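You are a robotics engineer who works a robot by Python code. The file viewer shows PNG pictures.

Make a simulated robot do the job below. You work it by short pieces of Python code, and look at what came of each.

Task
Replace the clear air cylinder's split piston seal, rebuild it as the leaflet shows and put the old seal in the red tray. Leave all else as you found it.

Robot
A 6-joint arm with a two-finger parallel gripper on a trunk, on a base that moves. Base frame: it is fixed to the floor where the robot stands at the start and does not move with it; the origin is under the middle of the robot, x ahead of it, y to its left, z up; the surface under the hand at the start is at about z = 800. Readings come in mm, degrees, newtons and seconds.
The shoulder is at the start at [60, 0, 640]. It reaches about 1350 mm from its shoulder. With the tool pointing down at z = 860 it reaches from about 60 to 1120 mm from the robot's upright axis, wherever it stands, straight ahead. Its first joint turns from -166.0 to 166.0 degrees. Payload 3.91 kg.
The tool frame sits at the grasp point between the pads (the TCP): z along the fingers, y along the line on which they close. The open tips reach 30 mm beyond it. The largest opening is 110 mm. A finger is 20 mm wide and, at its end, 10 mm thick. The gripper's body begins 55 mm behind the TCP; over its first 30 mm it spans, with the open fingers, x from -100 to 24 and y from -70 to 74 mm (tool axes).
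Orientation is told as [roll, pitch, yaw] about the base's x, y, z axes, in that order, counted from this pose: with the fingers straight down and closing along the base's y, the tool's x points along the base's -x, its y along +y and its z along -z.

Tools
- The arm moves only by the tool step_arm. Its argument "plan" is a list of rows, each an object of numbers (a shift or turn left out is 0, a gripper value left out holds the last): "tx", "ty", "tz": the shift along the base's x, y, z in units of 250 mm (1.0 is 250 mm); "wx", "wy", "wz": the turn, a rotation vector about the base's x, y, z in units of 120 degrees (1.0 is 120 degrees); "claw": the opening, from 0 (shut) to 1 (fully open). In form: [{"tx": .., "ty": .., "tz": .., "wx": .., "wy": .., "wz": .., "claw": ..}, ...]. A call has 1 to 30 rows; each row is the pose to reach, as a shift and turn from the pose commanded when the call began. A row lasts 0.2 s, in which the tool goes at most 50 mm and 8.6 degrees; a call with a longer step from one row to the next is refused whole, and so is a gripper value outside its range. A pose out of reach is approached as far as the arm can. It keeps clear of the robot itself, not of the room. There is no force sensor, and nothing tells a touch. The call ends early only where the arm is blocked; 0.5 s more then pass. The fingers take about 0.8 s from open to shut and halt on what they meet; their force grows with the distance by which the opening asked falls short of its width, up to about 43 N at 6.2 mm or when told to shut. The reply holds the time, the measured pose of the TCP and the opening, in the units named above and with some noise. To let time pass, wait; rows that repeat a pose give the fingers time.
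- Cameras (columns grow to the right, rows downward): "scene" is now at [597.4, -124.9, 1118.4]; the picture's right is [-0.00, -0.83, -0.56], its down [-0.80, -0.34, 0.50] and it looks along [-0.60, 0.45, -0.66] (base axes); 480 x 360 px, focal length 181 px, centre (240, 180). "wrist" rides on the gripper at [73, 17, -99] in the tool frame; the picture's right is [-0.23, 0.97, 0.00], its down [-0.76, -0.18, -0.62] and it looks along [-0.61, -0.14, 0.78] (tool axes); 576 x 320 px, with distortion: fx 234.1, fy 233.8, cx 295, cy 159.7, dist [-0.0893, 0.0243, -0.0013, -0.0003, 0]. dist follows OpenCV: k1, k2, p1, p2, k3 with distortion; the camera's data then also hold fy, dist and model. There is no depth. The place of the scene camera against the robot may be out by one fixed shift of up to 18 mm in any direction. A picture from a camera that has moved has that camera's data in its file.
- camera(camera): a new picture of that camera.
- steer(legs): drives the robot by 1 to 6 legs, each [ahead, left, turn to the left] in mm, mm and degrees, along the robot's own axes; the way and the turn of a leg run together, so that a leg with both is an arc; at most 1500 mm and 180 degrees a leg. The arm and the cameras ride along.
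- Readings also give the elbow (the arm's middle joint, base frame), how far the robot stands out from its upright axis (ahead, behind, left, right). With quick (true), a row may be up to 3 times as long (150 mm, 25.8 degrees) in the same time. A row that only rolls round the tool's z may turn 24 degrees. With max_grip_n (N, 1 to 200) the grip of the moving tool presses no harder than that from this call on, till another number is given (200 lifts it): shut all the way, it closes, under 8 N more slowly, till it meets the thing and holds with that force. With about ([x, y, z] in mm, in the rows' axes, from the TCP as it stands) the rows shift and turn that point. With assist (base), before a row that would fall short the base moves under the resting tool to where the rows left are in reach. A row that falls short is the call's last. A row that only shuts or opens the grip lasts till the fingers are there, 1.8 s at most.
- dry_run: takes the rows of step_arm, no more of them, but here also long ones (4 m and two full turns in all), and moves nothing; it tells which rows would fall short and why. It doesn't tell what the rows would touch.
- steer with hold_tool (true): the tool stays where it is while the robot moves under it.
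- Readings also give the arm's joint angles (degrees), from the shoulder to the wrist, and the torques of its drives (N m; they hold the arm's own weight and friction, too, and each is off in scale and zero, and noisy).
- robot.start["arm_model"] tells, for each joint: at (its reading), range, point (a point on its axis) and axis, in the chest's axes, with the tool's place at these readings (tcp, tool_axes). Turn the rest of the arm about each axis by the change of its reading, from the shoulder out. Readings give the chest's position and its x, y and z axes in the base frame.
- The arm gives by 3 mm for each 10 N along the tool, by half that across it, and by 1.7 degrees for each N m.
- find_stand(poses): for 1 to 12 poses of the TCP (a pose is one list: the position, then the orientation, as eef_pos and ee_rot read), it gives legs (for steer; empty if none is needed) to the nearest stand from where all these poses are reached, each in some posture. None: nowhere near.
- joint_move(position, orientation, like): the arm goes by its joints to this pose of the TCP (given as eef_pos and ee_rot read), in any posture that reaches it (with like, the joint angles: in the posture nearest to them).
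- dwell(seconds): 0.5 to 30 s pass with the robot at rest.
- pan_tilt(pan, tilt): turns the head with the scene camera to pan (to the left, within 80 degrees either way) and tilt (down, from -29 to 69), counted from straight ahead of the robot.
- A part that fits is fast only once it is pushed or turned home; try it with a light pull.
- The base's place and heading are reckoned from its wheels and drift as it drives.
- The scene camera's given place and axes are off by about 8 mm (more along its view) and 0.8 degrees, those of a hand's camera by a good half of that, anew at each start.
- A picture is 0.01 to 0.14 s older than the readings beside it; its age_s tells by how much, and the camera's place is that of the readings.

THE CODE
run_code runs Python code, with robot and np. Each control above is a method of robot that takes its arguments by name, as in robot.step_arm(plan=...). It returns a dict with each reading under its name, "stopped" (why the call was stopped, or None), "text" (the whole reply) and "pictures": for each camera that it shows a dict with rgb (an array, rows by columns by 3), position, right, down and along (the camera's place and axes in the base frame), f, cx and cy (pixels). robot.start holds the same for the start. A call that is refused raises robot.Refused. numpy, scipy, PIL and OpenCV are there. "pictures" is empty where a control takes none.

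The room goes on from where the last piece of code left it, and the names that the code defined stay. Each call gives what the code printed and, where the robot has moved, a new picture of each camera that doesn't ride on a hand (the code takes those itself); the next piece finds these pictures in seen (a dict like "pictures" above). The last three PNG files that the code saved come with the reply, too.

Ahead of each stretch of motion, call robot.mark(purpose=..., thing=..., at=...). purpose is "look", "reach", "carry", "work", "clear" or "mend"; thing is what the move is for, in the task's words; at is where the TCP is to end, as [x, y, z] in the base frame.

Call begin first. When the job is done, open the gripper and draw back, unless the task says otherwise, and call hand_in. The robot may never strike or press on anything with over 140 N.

Request:
begin()

```text
The code runs in /workdir/runs/start0.
clock: 0.0
eef_pos: [564.0, -186.0, 1079.0]
ee_rot: [0.0, 0.0, 0.0]
opening: 110.2
joint angles: [20.4, -5.7, 0.0, 95.1, 0.0, 90.4, -20.4]
joint torques: [-0.49, -19.51, -1.5, -20.48, 0.32, -0.41, 0.03]
elbow: [49.7, 3.1, 1232.6]
robot x, y, heading: [-1.0, 1.1, 0.1]
stands out: [670.0, 305.0, 305.0, 305.0]
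chest position: [62.0, 0.8, 639.2]
chest axes: [[1.0, 0.0, -0.0024], [0.0, 1.0, 0.0006], [0.0024, -0.0006, 1.0]]
head pan, tilt: [34.4, 37.0]
at 0 s; pictures: scene
```

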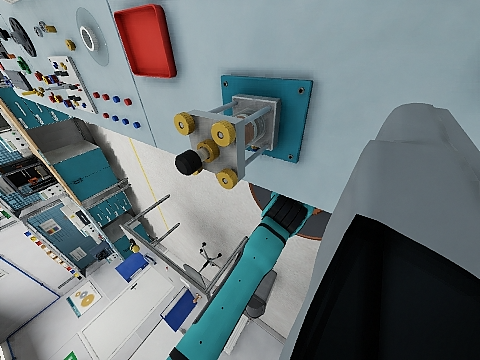

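```python
import pprint, cv2
from PIL import Image
s=robot.start
for k,v in s.items():
    if k=='pictures':
        for c,p in v.items():
            print(c,{kk:(vv if kk!='rgb' else vv.shape) for kk,vv in p.items()})
    else: print(k,':',v)
r=robot.camera(camera='wrist')
p=r['pictures']['wrist']
print({kk:(vv if kk!='rgb' else vv.shape) for kk,vv in p.items()})
Image.fromarray(p['rgb']).resize((1728,960),Image.LANCZOS).save('w0.png')
Image.fromarray(s['pictures']['scene']['rgb']).resize((1440,1080),Image.LANCZOS).save('s0.png')
print([m for m in dir(robot) if not m.startswith('_')])
```

```text
stopped : None
text : clock: 0.0
eef_pos: [564.0, -186.0, 1079.0]
ee_rot: [0.0, 0.0, 0.0]
opening: 110.2
joint angles: [20.4, -5.7, 0.0, 95.1, 0.0, 90.4, -20.4]
joint torques: [-0.49, -19.51, -1.5, -20.48, 0.32, -0.41, 0.03]
elbow: [49.7, 3.1, 1232.6]
robot x, y, heading: [-1.0, 1.1, 0.1]
stands out: [670.0, 305.0, 305.0, 305.0]
chest position: [62.0, 0.8, 639.2]
chest axes: [[1.0, 0.0, -0.0024], [0.0, 1.0, 0.0006], [0.0024, -0.0006, 1.0]]
head pan, tilt: [34.4, 37.0]
clock : 0.0
eef_pos : [564.0, -186.0, 1079.0]
ee_rot : [0.0, 0.0, 0.0]
opening : 110.2
joint angles : [20.4, -5.7, 0.0, 95.1, 0.0, 90.4, -20.4]
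joint torques : [-0.49, -19.51, -1.5, -20.48, 0.32, -0.41, 0.03]
elbow : [49.7, 3.1, 1232.6]
robot x, y, heading : [-1.0, 1.1, 0.1]
stands out : [670.0, 305.0, 305.0, 305.0]
chest position : [62.0, 0.8, 639.2]
chest axes : [[1.0, 0.0, -0.0024], [0.0, 1.0, 0.0006], [0.0024, -0.0006, 1.0]]
head pan, tilt : [34.4, 37.0]
scene {'position': array([ 597.4, -124.9, 1118.4]), 'right': array([-2.000e-04, -8.255e-01, -5.644e-01]), 'down': array([-0.7985, -0.3397,  0.497 ]), 'along': array([-0.602 ,  0.4508, -0.6591]), 'f': 181.1, 'cx': 240.0, 'cy': 180.0, 'age_s': 0.083, 'rgb': (360, 480, 3)}
wrist {'position': array([ 490.8, -170.1, 1178.1]), 'right': array([ 0.2255,  0.9743, -0.0019]), 'down': array([ 0.7622, -0.1751,  0.6232]), 'along': array([ 0.6068, -0.1419, -0.7821]), 'f': 234.1, 'cx': 295.0, 'cy': 159.7, 'fy': 233.8, 'dist': array([-0.0893,  0.0243, -0.0013, -0.0003,  0.    ]), 'model': 'radial', 'age_s': 0.082, 'rgb': (320, 576, 3)}
arm_model : {'at': [20.39, -5.67, 0.0, 95.11, 0.01, 90.45, -20.4], 'range': [[-164.0, 164.0], [-84.0, 118.0], [0.0, 0.0], [2.0, 147.0], [-164.0, 164.0], [-115.0, 115.0], [-172.0, 172.0]], 'point': [[-1.2, 0.3, -149.3], [-1.6, 0.4, 0.7], [-18.5, 6.6, 177.6], [-14.8, 5.0, 595.1], [148.8, -55.8, 643.5], [497.6, -185.4, 648.0], [497.9, -185.5, 578.0]], 'axis': [[0.0024, -0.0006, -1.0], [0.3484, 0.9373, 0.0003], [0.0, 0.0, 0.0], [0.3484, 0.9373, 0.0003], [0.9373, -0.3484, 0.0121], [0.3484, 0.9373, 0.0005], [0.0042, -0.0011, -1.0]], 'slides': [False, False, False, False, False, False, False], 'tcp': [498.5, -185.6, 443.0], 'tool_axes': [[-1.0, -0.0002, -0.0042], [-0.0002, 1.0, -0.0011], [0.0042, -0.0011, -1.0]]}
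{'position': array([ 490.8, -170.1, 1178.1]), 'right': array([ 0.2255,  0.9743, -0.0019]), 'down': array([ 0.7622, -0.1751,  0.6232]), 'along': array([ 0.6068, -0.1419, -0.7821]), 'f': 234.1, 'cx': 295.0, 'cy': 159.7, 'fy': 233.8, 'dist': array([-0.0893,  0.0243, -0.0013, -0.0003,  0.    ]), 'model': 'radial', 'age_s': 0.082, 'rgb': (320, 576, 3)}
['Refused', 'start']
at 0 s; pictures: w0.png, s0.png
```

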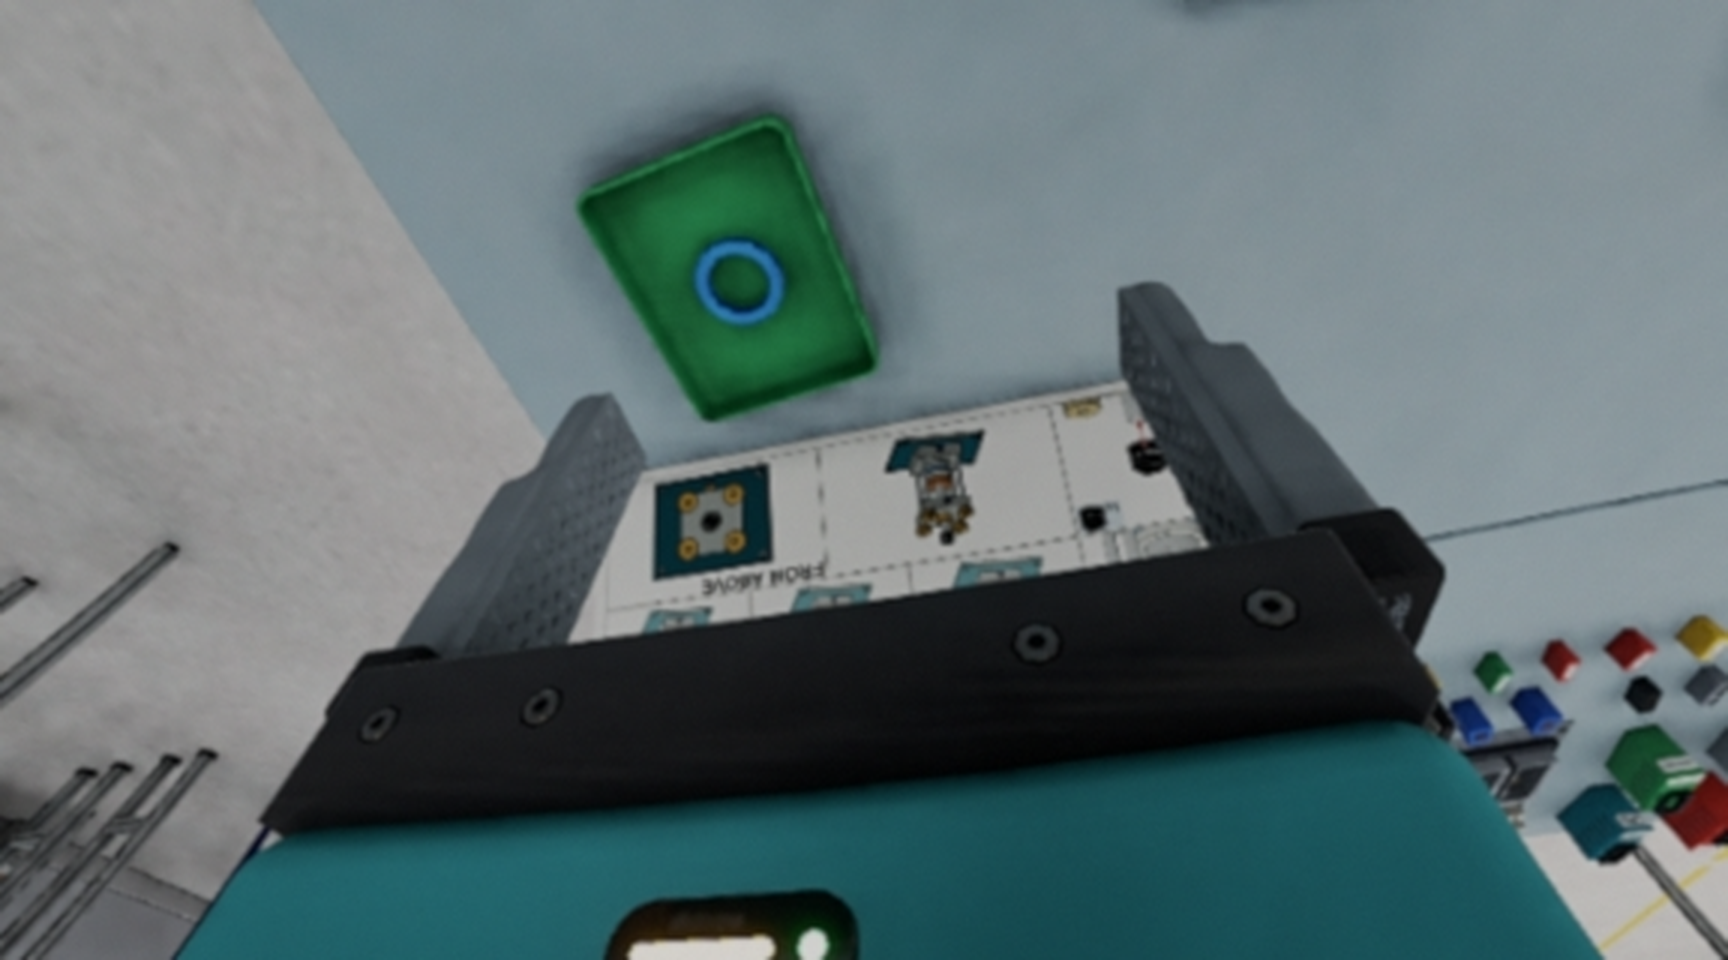

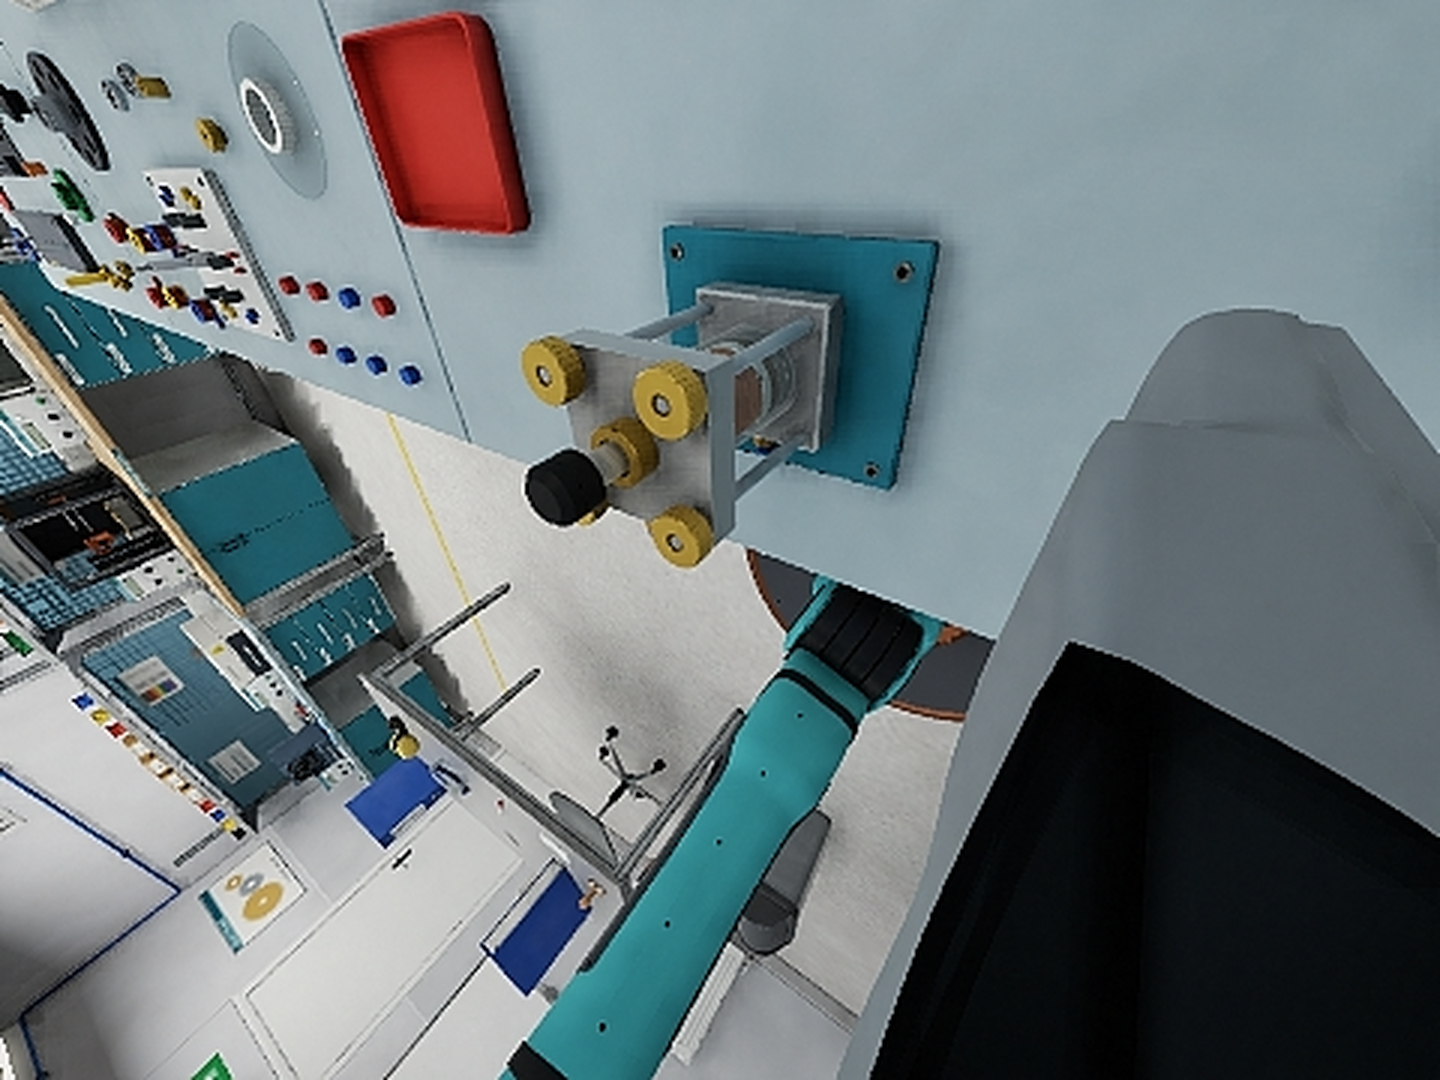

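```python
from scipy.spatial.transform import Rotation as Rot
LOG=[]
def info(r):
    for k in ['clock','eef_pos','ee_rot','opening','stopped','joint angles','joint torques','head pan, tilt']:
        if k in r: print(k,r[k],end=' | ')
    print()
def cam(name):
    r=robot.camera(camera=name); p=r['pictures'][name]; p['eef']=r.get('eef_pos'); p['rot']=r.get('ee_rot'); return p
def save(p,fn,sc=3,box=None):
    im=Image.fromarray(p['rgb'] if isinstance(p,dict) else p)
    if box: im=im.crop(box)
    im.resize((int(im.width*sc),int(im.height*sc)),Image.BICUBIC).save(fn)
def meta(p): print({kk:(np.round(vv,4).tolist() if isinstance(vv,np.ndarray) else vv) for kk,vv in p.items() if kk!='rgb'})
S0=s['pictures']['scene']; W0=p
robot.mark(purpose='look',thing='leaflet',at=[564,-186,1079])
r=robot.pan_tilt(pan=0,tilt=-20)
info(r)
S1=cam('scene'); meta(S1); save(S1,'s1.png')
```

```text
clock 1.7 | eef_pos [564.1, -185.6, 1078.8] | ee_rot [0.0, 0.1, 0.0] | opening 110.2 | stopped None | joint angles [20.4, -5.7, 0.0, 95.1, 0.0, 90.5, -20.4] | joint torques [0.42, -20.69, -1.4, -21.06, 0.18, -0.47, 0.13] | head pan, tilt [0.0, -19.9] | 
{'position': [712.7, -186.4, 1105.6], 'right': [0.0002, -1.0, -0.0002], 'down': [-0.9407, -0.0001, -0.3393], 'along': [0.3393, 0.0002, -0.9407], 'f': 181.1, 'cx': 240.0, 'cy': 180.0, 'age_s': 0.084, 'eef': None, 'rot': None}
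at 2 s; pictures: scene, s1.png
```

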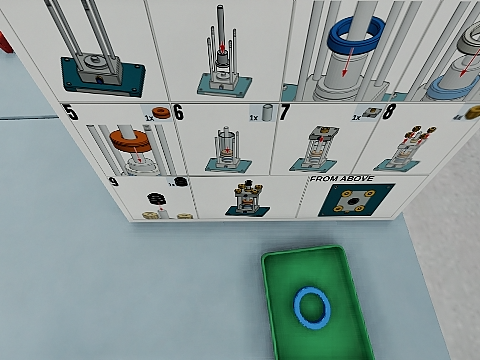

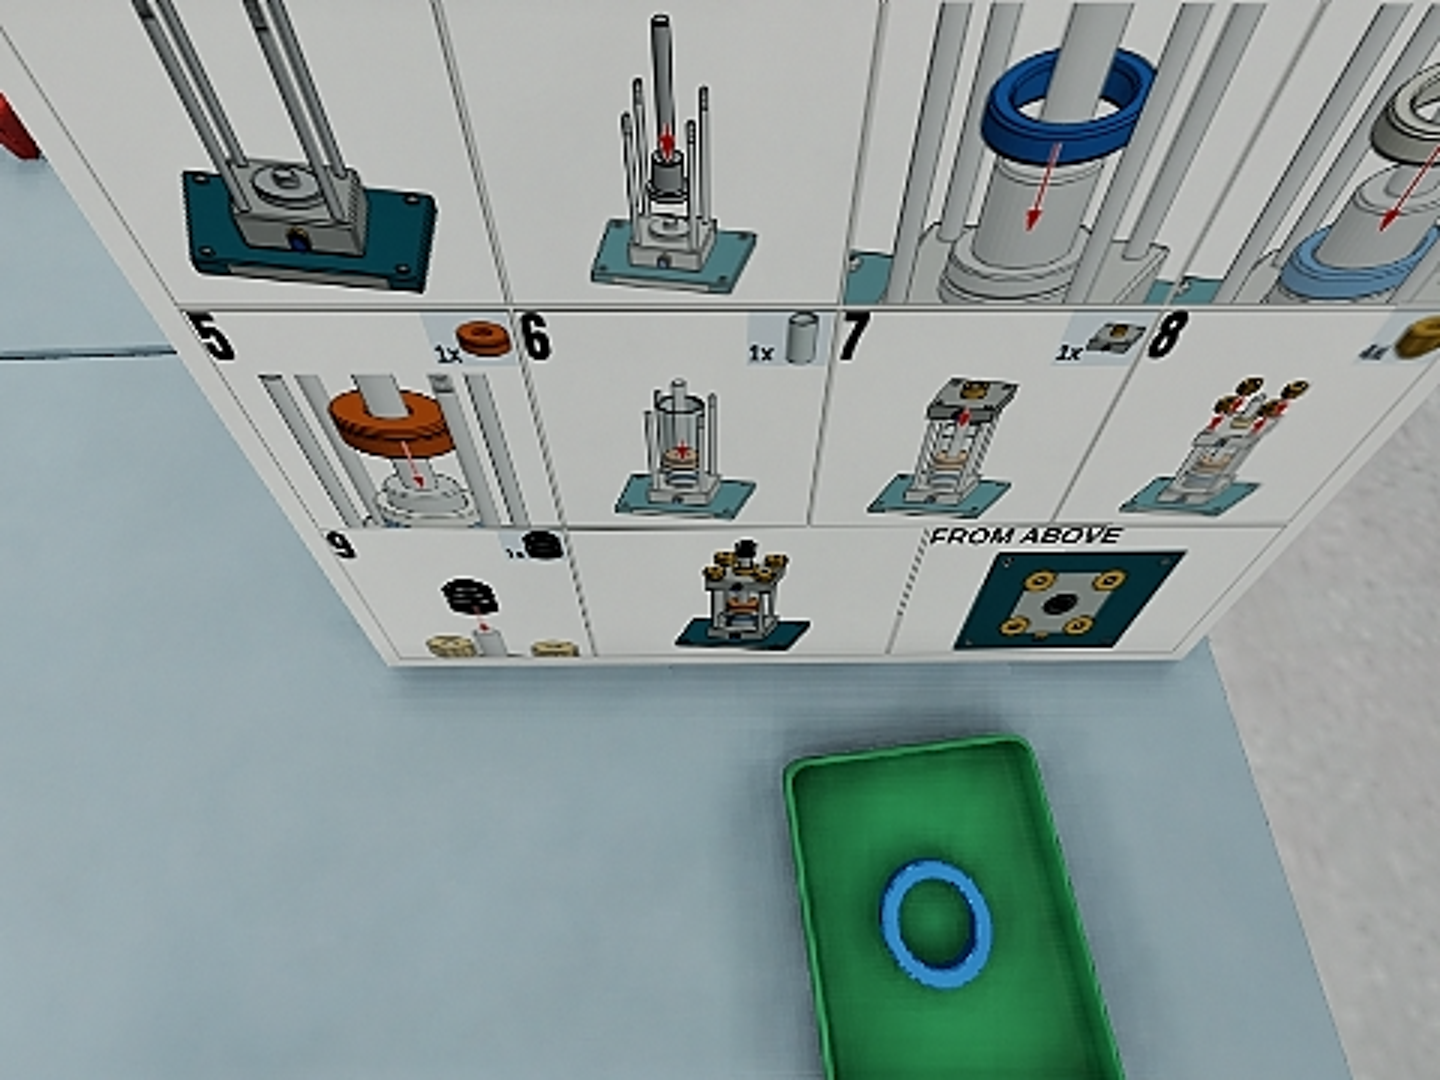

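```python
r=robot.pan_tilt(pan=0,tilt=-29)
info(r)
S2=cam('scene'); meta(S2); save(S2,'s2.png')
```

```text
clock 2.8 | eef_pos [564.1, -185.6, 1078.8] | ee_rot [0.0, 0.1, 0.0] | opening 110.2 | stopped None | joint angles [20.3, -5.7, 0.0, 95.1, 0.0, 90.5, -20.4] | joint torques [-0.27, -20.59, -1.36, -20.74, 0.19, -0.29, 0.15] | head pan, tilt [0.0, -28.7] | 
{'position': [727.6, -186.4, 1116.5], 'right': [0.0003, -1.0, -0.0001], 'down': [-0.8781, -0.0002, -0.4784], 'along': [0.4784, 0.0002, -0.8781], 'f': 181.1, 'cx': 240.0, 'cy': 180.0, 'age_s': 0.088, 'eef': None, 'rot': None}
at 3 s; pictures: scene, s2.png
```

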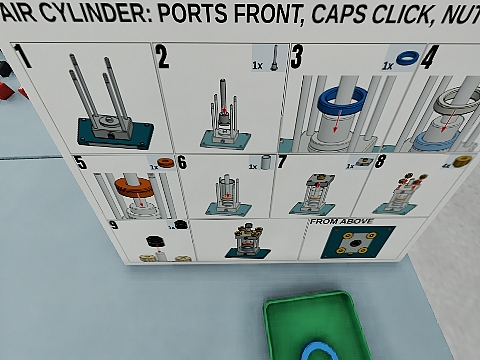

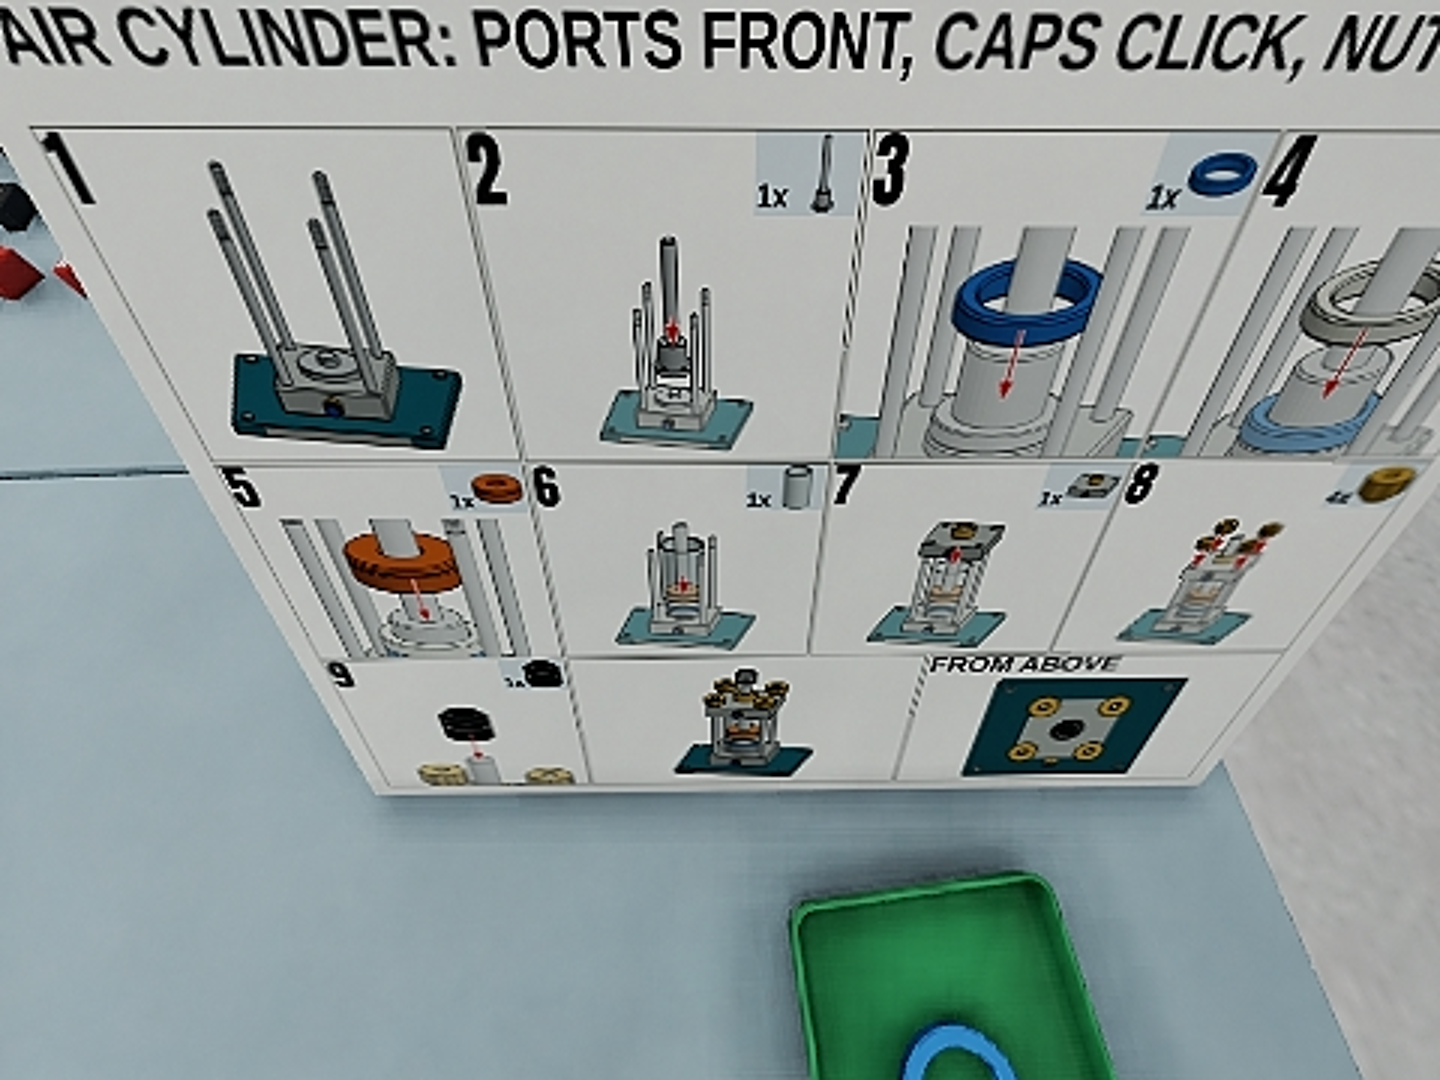

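```python
r=robot.pan_tilt(pan=-25,tilt=-29)
info(r)
S3=cam('scene'); meta(S3); save(S3,'s3.png')
```

```text
clock 4.0 | eef_pos [564.1, -185.6, 1078.8] | ee_rot [0.0, 0.1, 0.0] | opening 110.2 | stopped None | joint angles [20.4, -5.7, 0.0, 95.1, 0.0, 90.5, -20.4] | joint torques [0.57, -20.24, -0.89, -21.26, -0.02, -0.37, 0.07] | head pan, tilt [-25.1, -28.7] | 
{'position': [727.7, -225.4, 1125.2], 'right': [0.0009, -0.9061, 0.4231], 'down': [-0.878, -0.2032, -0.4334], 'along': [0.4787, -0.3711, -0.7957], 'f': 181.1, 'cx': 240.0, 'cy': 180.0, 'age_s': 0.084, 'eef': None, 'rot': None}
at 4 s; pictures: scene, s3.png
```

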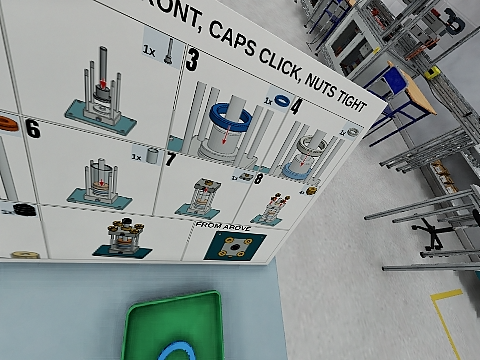

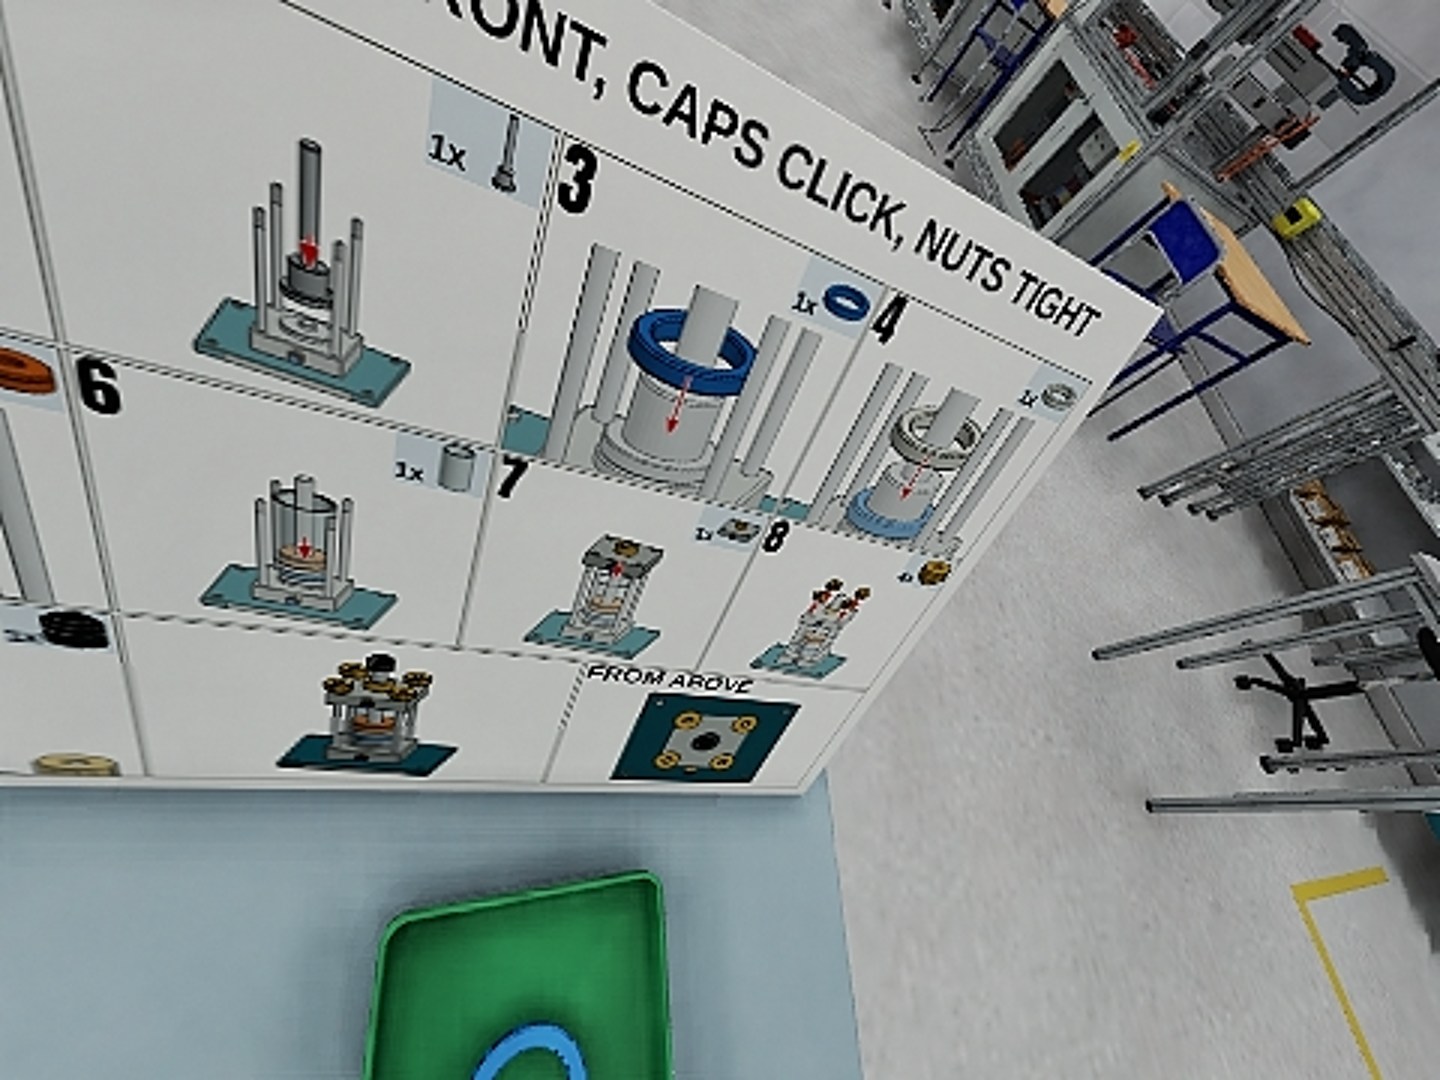

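```python
def ray(p,u,v):
    if 'dist' in p:
        K=np.array([[p['f'],0,p['cx']],[0,p['fy'],p['cy']],[0,0,1]])
        x,y=cv2.undistortPointsIter(np.array([[[u,v]]],float),K,np.array(p['dist']),None,None,(3,50,1e-9))[0,0]
    else: x,y=(u-p['cx'])/p['f'],(v-p['cy'])/p['f']
    d=np.array(p['along'])+x*np.array(p['right'])+y*np.array(p['down'])
    return np.array(p['position'],float),d/np.linalg.norm(d)
def onz(p,u,v,z):
    o,d=ray(p,u,v); return o+d*(z-o[2])/d[2]
def proj(p,X):
    X=np.atleast_2d(np.array(X,float))-p['position']
    z=X@p['along']; x=X@p['right']/z; y=X@p['down']/z
    if 'dist' in p:
        k1,k2,p1,p2,k3=p['dist']; r2=x*x+y*y; f=1+k1*r2+k2*r2*r2+k3*r2**3
        x,y=x*f+2*p1*x*y+p2*(r2+2*x*x),y*f+p1*(r2+2*y*y)+2*p2*x*y
    return np.stack([p['cx']+p['f']*x,p['cy']+p.get('fy',p['f'])*y],-1)
def tri(*obs):
    A=np.zeros((3,3));b=np.zeros(3);rs=[]
    for p,u,v in obs:
        o,d=ray(p,u,v);M=np.eye(3)-np.outer(d,d);A+=M;b+=M@o;rs.append((M,o))
    X=np.linalg.solve(A,b); return X,[round(float(np.linalg.norm(M@(X-o))),1) for M,o in rs]
np.set_printoptions(precision=2,suppress=True,linewidth=160)
print('leaflet bottom',onz(S2,378/3,795/3,800),onz(S2,1198/3,787/3,800))
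print('ring',tri((W0,739/3,281/3),(S1,936/3,922/3)))
print('leaflet 3 corner',tri((S2,870/3,130/3),(S3,556/3,130/3)), tri((S2,1285/3,130/3),(S3,885/3,290/3)),tri((S2,897/3,778/3),(S3,543/3,783/3)))
for n,uv in dict(b1=(665,228),b2=(940,240),b3=(890,488)).items(): print(n,onz(S0,uv[0]/3,uv[1]/3,810))
for uv in [(345,40),(485,15),(528,230),(405,228)]: print('red',onz(S0,uv[0]/3,uv[1]/3,820))
for uv in [(580,205),(785,115),(878,365),(708,420)]: print('green',onz(W0,uv[0]/3,uv[1]/3,820))
def rect(p,O,ex,ey,w,h,sc):
    g=np.stack(np.meshgrid(np.arange(int(w*sc))/sc,np.arange(int(h*sc))/sc),-1)
    X=np.array(O)+g[...,:1]*np.array(ex)+g[...,1:]*np.array(ey)
    uv=proj(p,X.reshape(-1,3)).reshape(g.shape).astype(np.float32)-0.5
    return cv2.remap(p['rgb'],uv[...,0],uv[...,1],cv2.INTER_CUBIC)
H=cv2.getPerspectiveTransform(np.float32([[30,128],[1285,130],[1187,780],[388,785]])/3,np.float32([[0,0],[1125,0],[1500,1100],[0,1100]]))
Image.fromarray(cv2.warpPerspective(S2['rgb'],H,(1500,1100),flags=cv2.INTER_CUBIC)).save('leaf.png')
```

```text
leaflet bottom [746.57  -5.67 800.  ] [ 750.55 -440.51  800.  ]
ring (array([ 627.8 , -289.95,  794.49]), [1.2, 1.2])
leaflet 3 corner (array([ 861.43, -218.82, 1055.58]), [0.3, 0.3]) (array([ 861.19, -308.58, 1055.24]), [0.7, 0.7]) (array([ 749.51, -265.88,  851.21]), [1.0, 1.0])
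b1 [547.55 128.61 810.  ]
b2 [554.63 -44.19 810.  ]
b3 [413.87 -46.34 810.  ]
red [652.   422.38 820.  ]
red [653.96 253.79 820.  ]
red [538.66 251.04 820.  ]
red [528.11 418.7  820.  ]
green [ 560.28 -346.02  820.  ]
green [ 545.22 -231.52  820.  ]
green [ 685.46 -219.98  820.  ]
green [ 699.   -330.64  820.  ]
at 4 s; pictures: leaf.png
```

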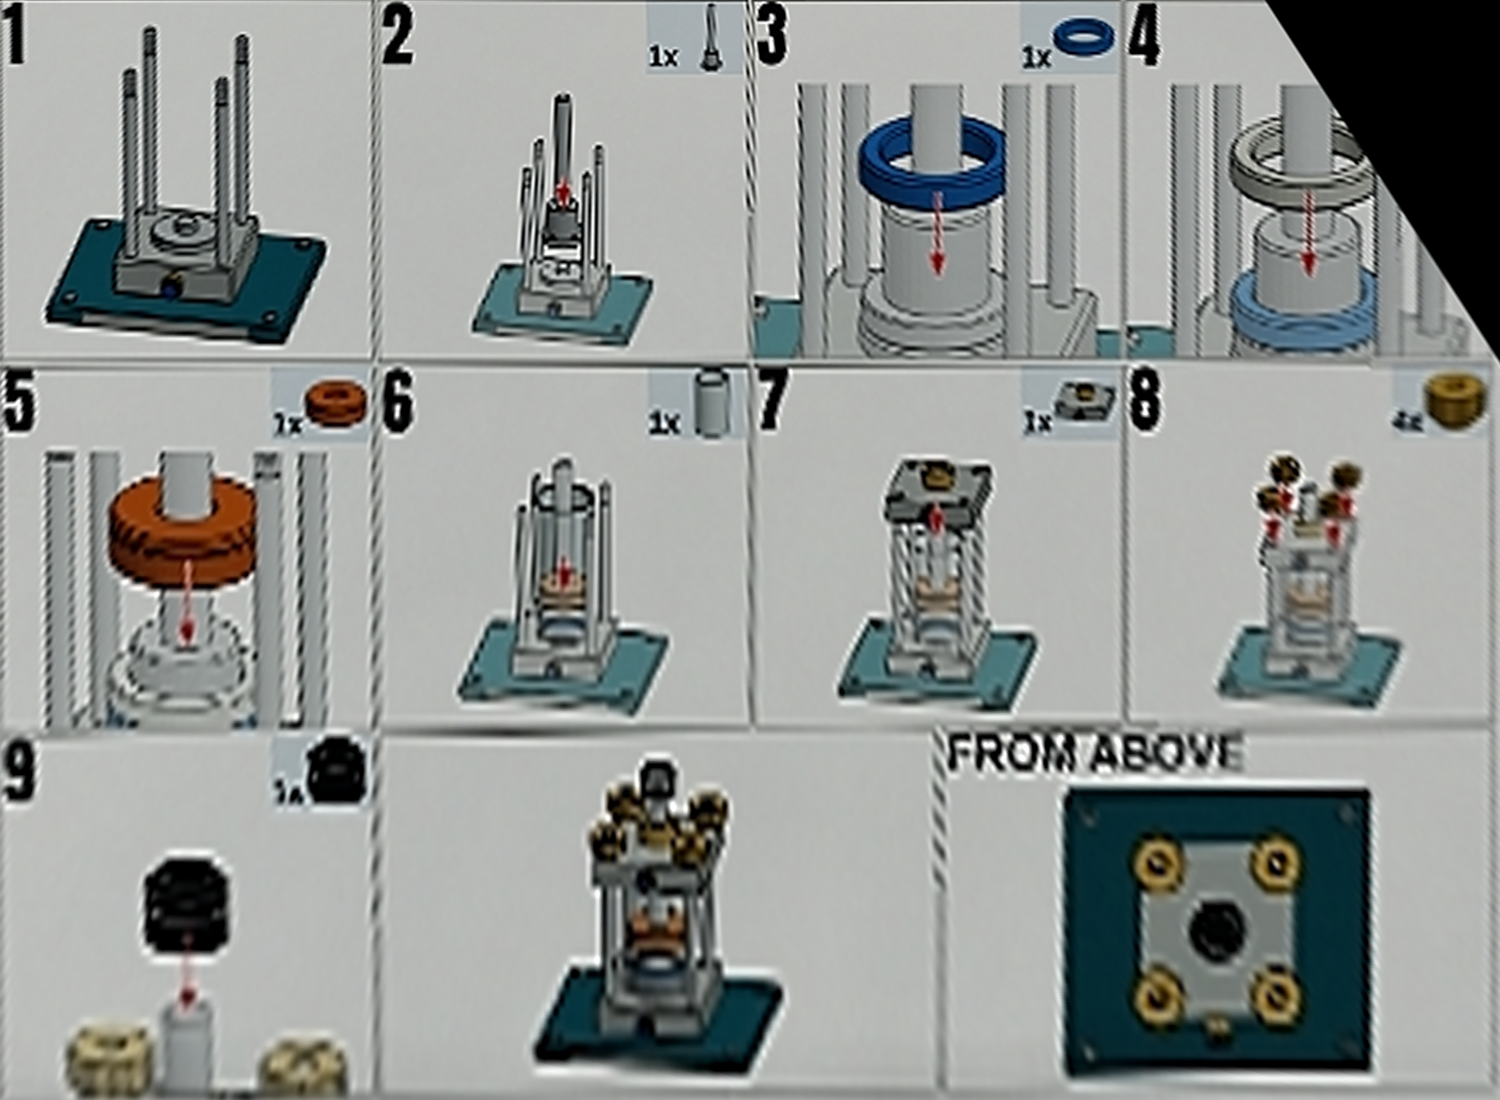

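```python
def camavg(name,n=4):
    ps=[cam(name) for _ in range(n)]
    p=dict(ps[-1]); p['rgb']=np.clip(np.mean([q['rgb'].astype(float) for q in ps],0)+.5,0,255).astype(np.uint8)
    for k in ['position','right','down','along']: p[k]=np.mean([q[k] for q in ps],0)
    return p
robot.mark(purpose='look',thing='air cylinder',at=[564,-186,1079])
r=robot.pan_tilt(pan=45,tilt=10)
info(r)
S4=camavg('scene'); meta(S4); save(S4,'s4.png')
print(robot.camera(camera='scene').keys())
```

```text
clock 5.9 | eef_pos [564.1, -185.6, 1078.8] | ee_rot [0.0, 0.1, 0.0] | opening 110.2 | stopped None | joint angles [20.4, -5.7, 0.0, 95.1, 0.0, 90.5, -20.4] | joint torques [0.53, -19.61, -1.23, -21.3, 0.18, -0.22, 0.18] | head pan, tilt [45.0, 9.9] | 
{'position': [653.0, -100.9, 1123.0], 'right': [-0.001, -0.707, -0.7072], 'down': [-0.9848, -0.1223, 0.1236], 'along': [-0.1739, 0.6966, -0.6961], 'f': 181.1, 'cx': 240.0, 'cy': 180.0, 'age_s': 0.102, 'eef': None, 'rot': None}
dict_keys(['stopped', 'text', 'taken', 'pictures'])
at 6 s; pictures: scene, s4.png
```

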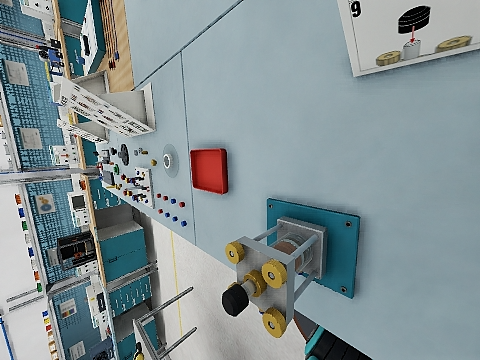

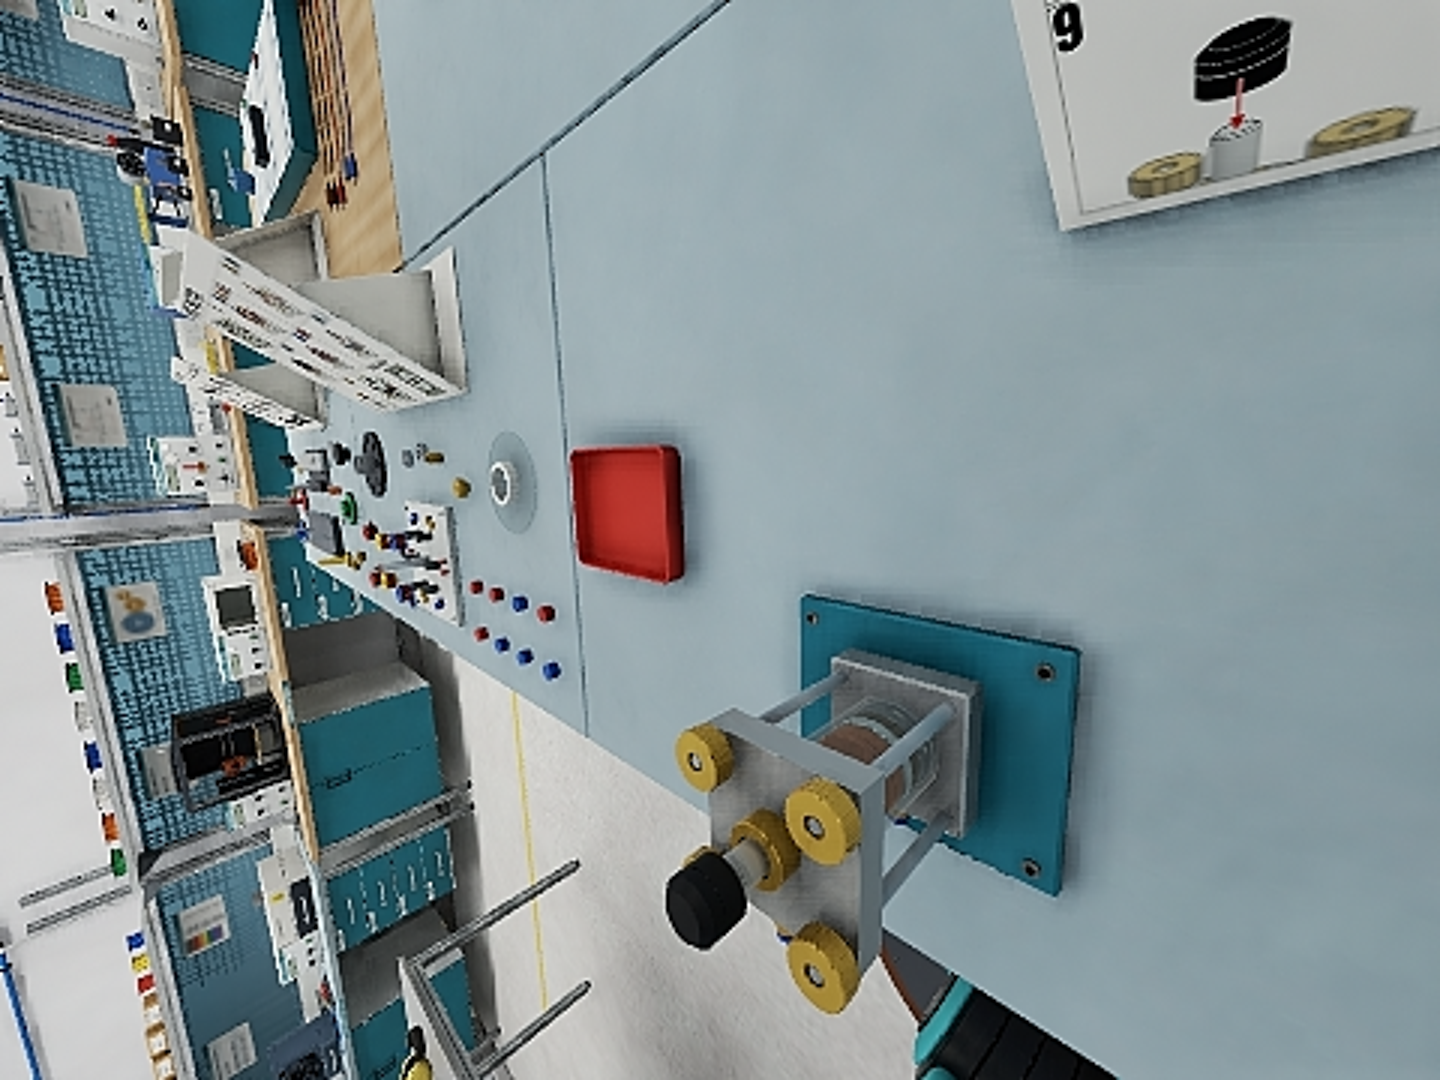

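```python
pts={'nutFL':((544,374),(695,761)),'nutFR':((661,405),(815,826)),'nutNR':((675,541),(815,974)),'cap':((553,490),(692,908)),
'holeFL':((678,252),(812,619)),'holeFR':((904,272),(1045,673)),'holeNR':((872,470),(1032,868)),'headcorner':((710,372),(862,786)),
'red1':((345,40),(571,452)),'red3':((512,230),(667,581))}
for k,(a,b) in pts.items(): print(k,tri((S0,a[0]/3,a[1]/3),(S4,b[0]/3,b[1]/3)))
save(S0,'a.png',8,(160,60,330,200)); save(S4,'b.png',8,(210,190,370,345))
```

```text
nutFL (array([516.82,  60.12, 977.33]), [0.3, 0.3])
nutFR (array([517.65,  -1.43, 975.66]), [0.2, 0.2])
nutNR (array([456.13,  -3.51, 975.26]), [0.0, 0.0])
cap (array([ 489.51,   25.38, 1010.49]), [0.5, 0.5])
holeFL (array([539.83,  98.42, 837.15]), [0.9, 0.9])
holeFR (array([543.38, -36.89, 835.19]), [0.4, 0.4])
holeNR (array([435.54, -39.51, 832.56]), [0.1, 0.1])
headcorner (array([522.91,  -5.11, 949.99]), [0.1, 0.1])
red1 (array([646.12, 368.46, 851.57]), [1.9, 1.9])
red3 (array([542.  , 237.71, 845.26]), [0.9, 0.9])
at 6 s; pictures: a.png, b.png
```

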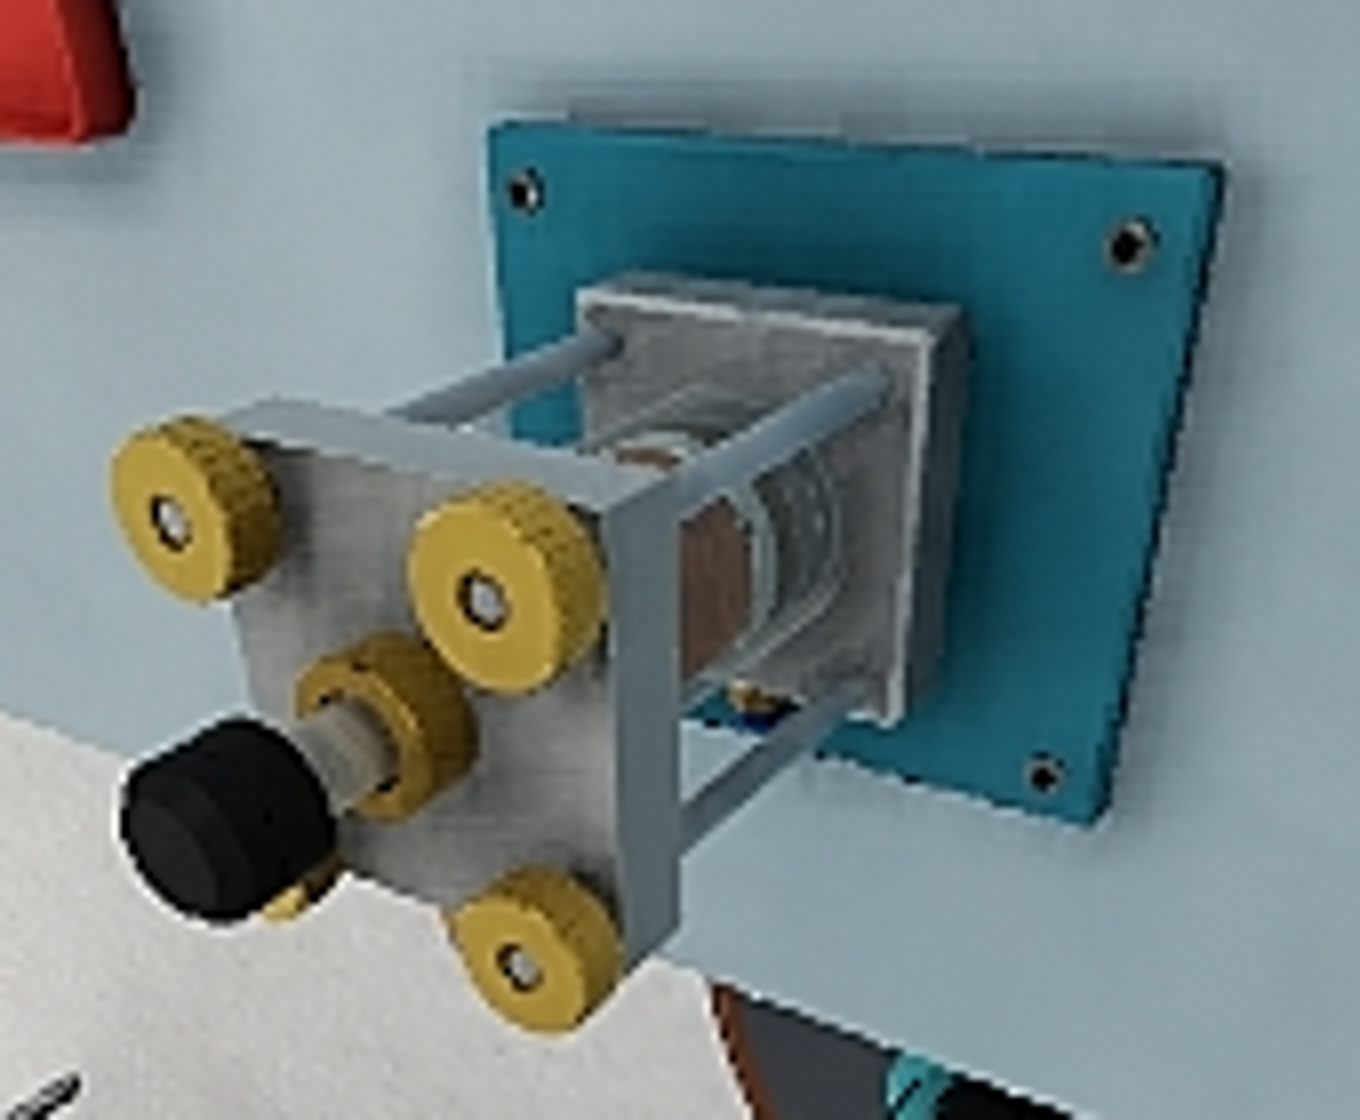

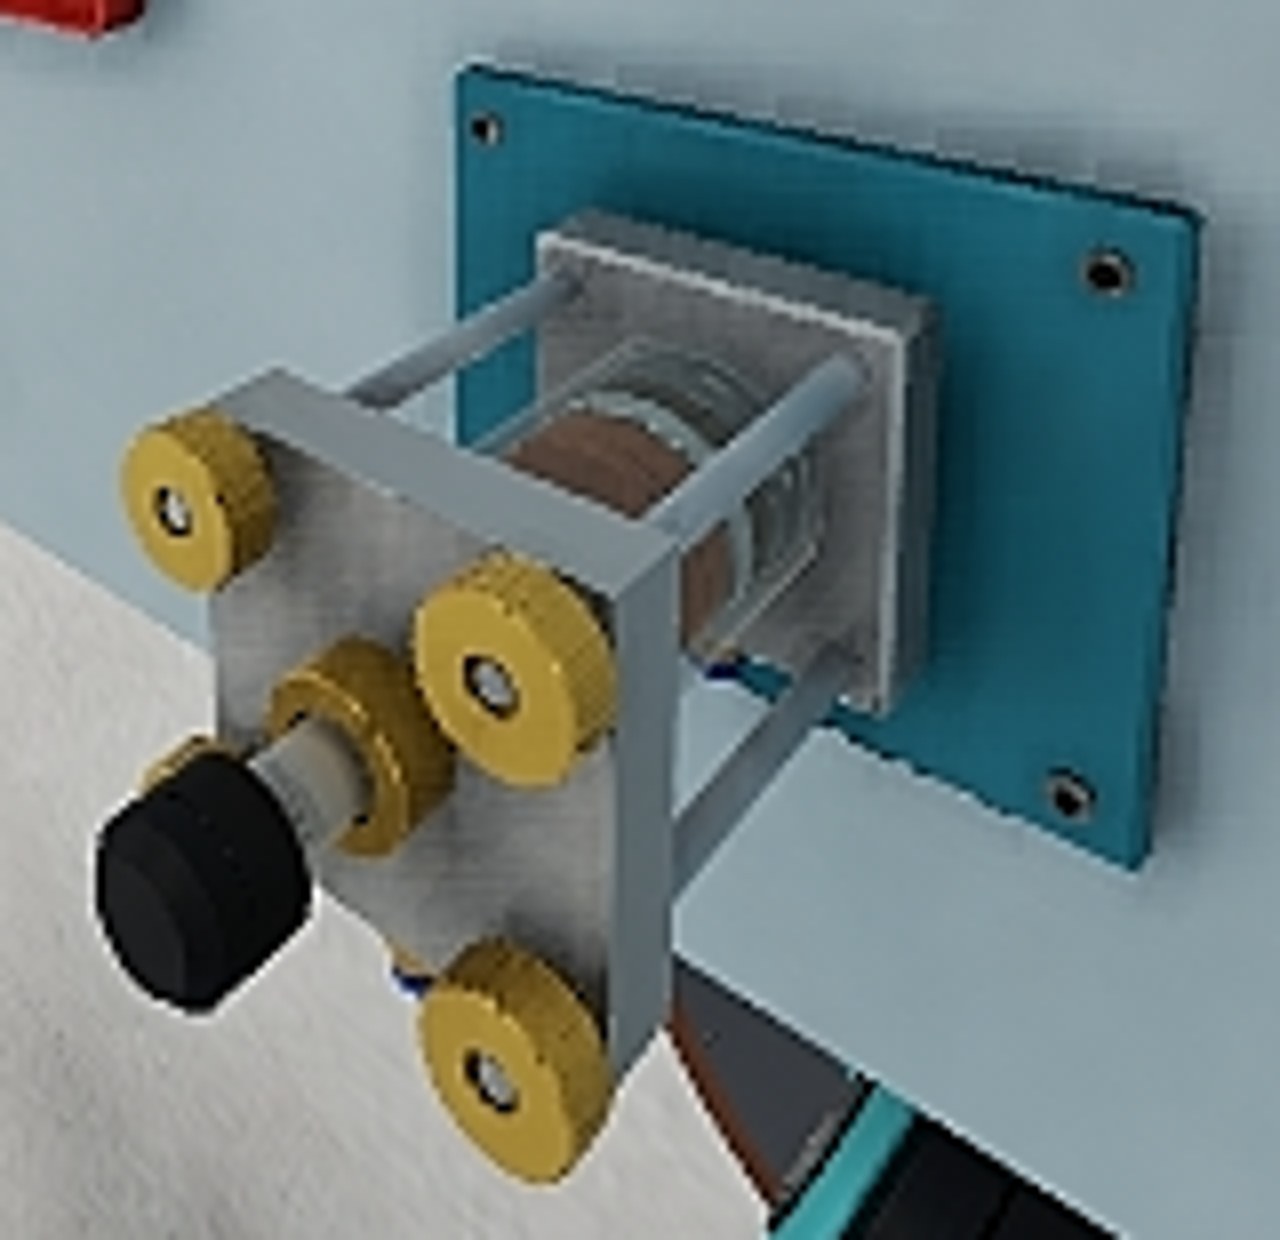

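```python
R0=np.diag([-1.,1,-1])
def RR(roll=0,pitch=0,yaw=0): return Rot.from_euler('xyz',[roll,pitch,yaw],degrees=True)
class St: pass
st=St(); st.p=np.array([564.1,-185.7,1078.9]); st.R=RR(); st.c=110.; st.last=r
def rows_from(poses):
    rows=[];prev=np.zeros(3)
    for p,R,c in poses:
        rv=(R*st.R.inv()).as_rotvec()
        a=np.linalg.norm(rv)
        if a>1e-6:
            ax=rv/a; rv=min([ax*(a+k*2*np.pi) for k in (-2,-1,0,1,2)],key=lambda q:np.linalg.norm(q-prev))
        prev=rv; d=(np.array(p)-st.p)/250; w=np.degrees(rv)/120
        rows.append(dict(tx=float(d[0]),ty=float(d[1]),tz=float(d[2]),wx=float(w[0]),wy=float(w[1]),wz=float(w[2]),claw=float(np.clip(c/110,0,1))))
    return rows
def run(poses,quiet=False,**kw):
    r=None
    for i in range(0,len(poses),30):
        ch=poses[i:i+30]
        r=robot.step_arm(plan=rows_from(ch),**kw)
        st.p,st.R,st.c=np.array(ch[-1][0],float),ch[-1][1],ch[-1][2]; st.last=r
        LOG.append((st.p.copy(),st.R,st.c,{k:v for k,v in r.items() if k!='pictures'}))
        if r['stopped']:
            print('STOPPED',r['text']); st.bad=True; break
    if not quiet: print('cmd',st.p,st.R.as_euler('xyz',degrees=True),st.c,'-> meas',r['eef_pos'],r['ee_rot'],'open',r['opening'],'t',r['clock'],'\n   q',r['joint angles'],'tau',r['joint torques'])
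    return r
def seg(p0,R0_,c0,p1,R1,c1,v=35,w=7.5,n=None,ease=True):
    p0=np.array(p0,float);p1=np.array(p1,float);rv=(R1*R0_.inv()).as_rotvec()
    k=1.3 if ease else 1
    if n is None: n=max(1,int(np.ceil(k*max(np.linalg.norm(p1-p0)/v,np.degrees(np.linalg.norm(rv))/w))))
    out=[]
    for i in range(1,n+1):
        t=i/n
        if ease: t=0.5*t+0.5*(0.5-0.5*np.cos(np.pi*t))
        out.append((p0+(p1-p0)*t,Rot.from_rotvec(rv*t)*R0_,c0+(c1-c0)*t))
    return out
def line(p=None,R=None,c=None,**k):
    return seg(st.p,st.R,st.c,st.p if p is None else p,st.R if R is None else R,st.c if c is None else c,**k)
PIC={}
def shot(name,key,n=4):
    p=camavg(name,n); p['eef']=np.array(st.last['eef_pos']);p['rot']=np.array(st.last['ee_rot']);p['open']=st.last['opening'];p['cam']=name;p['cmd']=(st.p.copy(),st.R);PIC[key]=p;return p
for k,p in dict(S0=S0,S1=S1,S2=S2,S3=S3,S4=S4).items():
    p.update(eef=np.array([564.1,-185.6,1078.8]),rot=np.array([0,0.1,0]),open=110.2,cam='scene');PIC[k]=p
W0=shot('wrist','W0',6)
robot.mark(purpose='reach',thing='black rod cap',at=[487,28,1025])
r=run(line([440,-20,1090],RR(),70))
W1=shot('wrist','W1',6); S5=shot('scene','S5'); meta(W1); meta(S5)
save(W1,'w.png');save(S5,'s.png')
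```

```text
cmd [ 440.  -20. 1090.] [0. 0. 0.] 70.0 -> meas [438.5, -20.2, 1089.2] [-0.1, 0.1, 0.0] open 70.1 t 8.6 
   q [2.9, -20.6, 0.0, 106.5, -0.2, 94.2, -2.9] tau [0.61, -4.65, -1.92, -20.76, 0.18, -0.16, 0.1]
{'position': [363.8, -4.3, 1189.1], 'right': [0.2265, 0.9741, -0.0026], 'down': [0.7645, -0.1761, 0.6201], 'along': [0.6036, -0.1425, -0.7845], 'f': 234.1, 'cx': 295.0, 'cy': 159.7, 'fy': 233.8, 'dist': [-0.0893, 0.0243, -0.0013, -0.0003, 0.0], 'model': 'radial', 'age_s': 0.079, 'eef': [438.5, -20.2, 1089.2], 'rot': [-0.1, 0.1, 0.0], 'open': 70.1, 'cam': 'wrist', 'cmd': (array([ 440.,  -20., 1090.]), Rotation.from_matrix(array([[1., 0., 0.],
                            [0., 1., 0.],
                            [0., 0., 1.]])))}
{'position': [527.4, 66.0, 1134.1], 'right': [-0.0022, -0.7091, -0.7051], 'down': [-0.9846, -0.1217, 0.1255], 'along': [-0.1748, 0.6946, -0.6979], 'f': 181.1, 'cx': 240.0, 'cy': 180.0, 'age_s': 0.081, 'eef': [438.5, -20.2, 1089.2], 'rot': [-0.1, 0.1, 0.0], 'open': 70.1, 'cam': 'scene', 'cmd': (array([ 440.,  -20., 1090.]), Rotation.from_matrix(array([[1., 0., 0.],
                            [0., 1., 0.],
                            [0., 0., 1.]])))}
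at 9 s; pictures: scene, w.png, s.png
```

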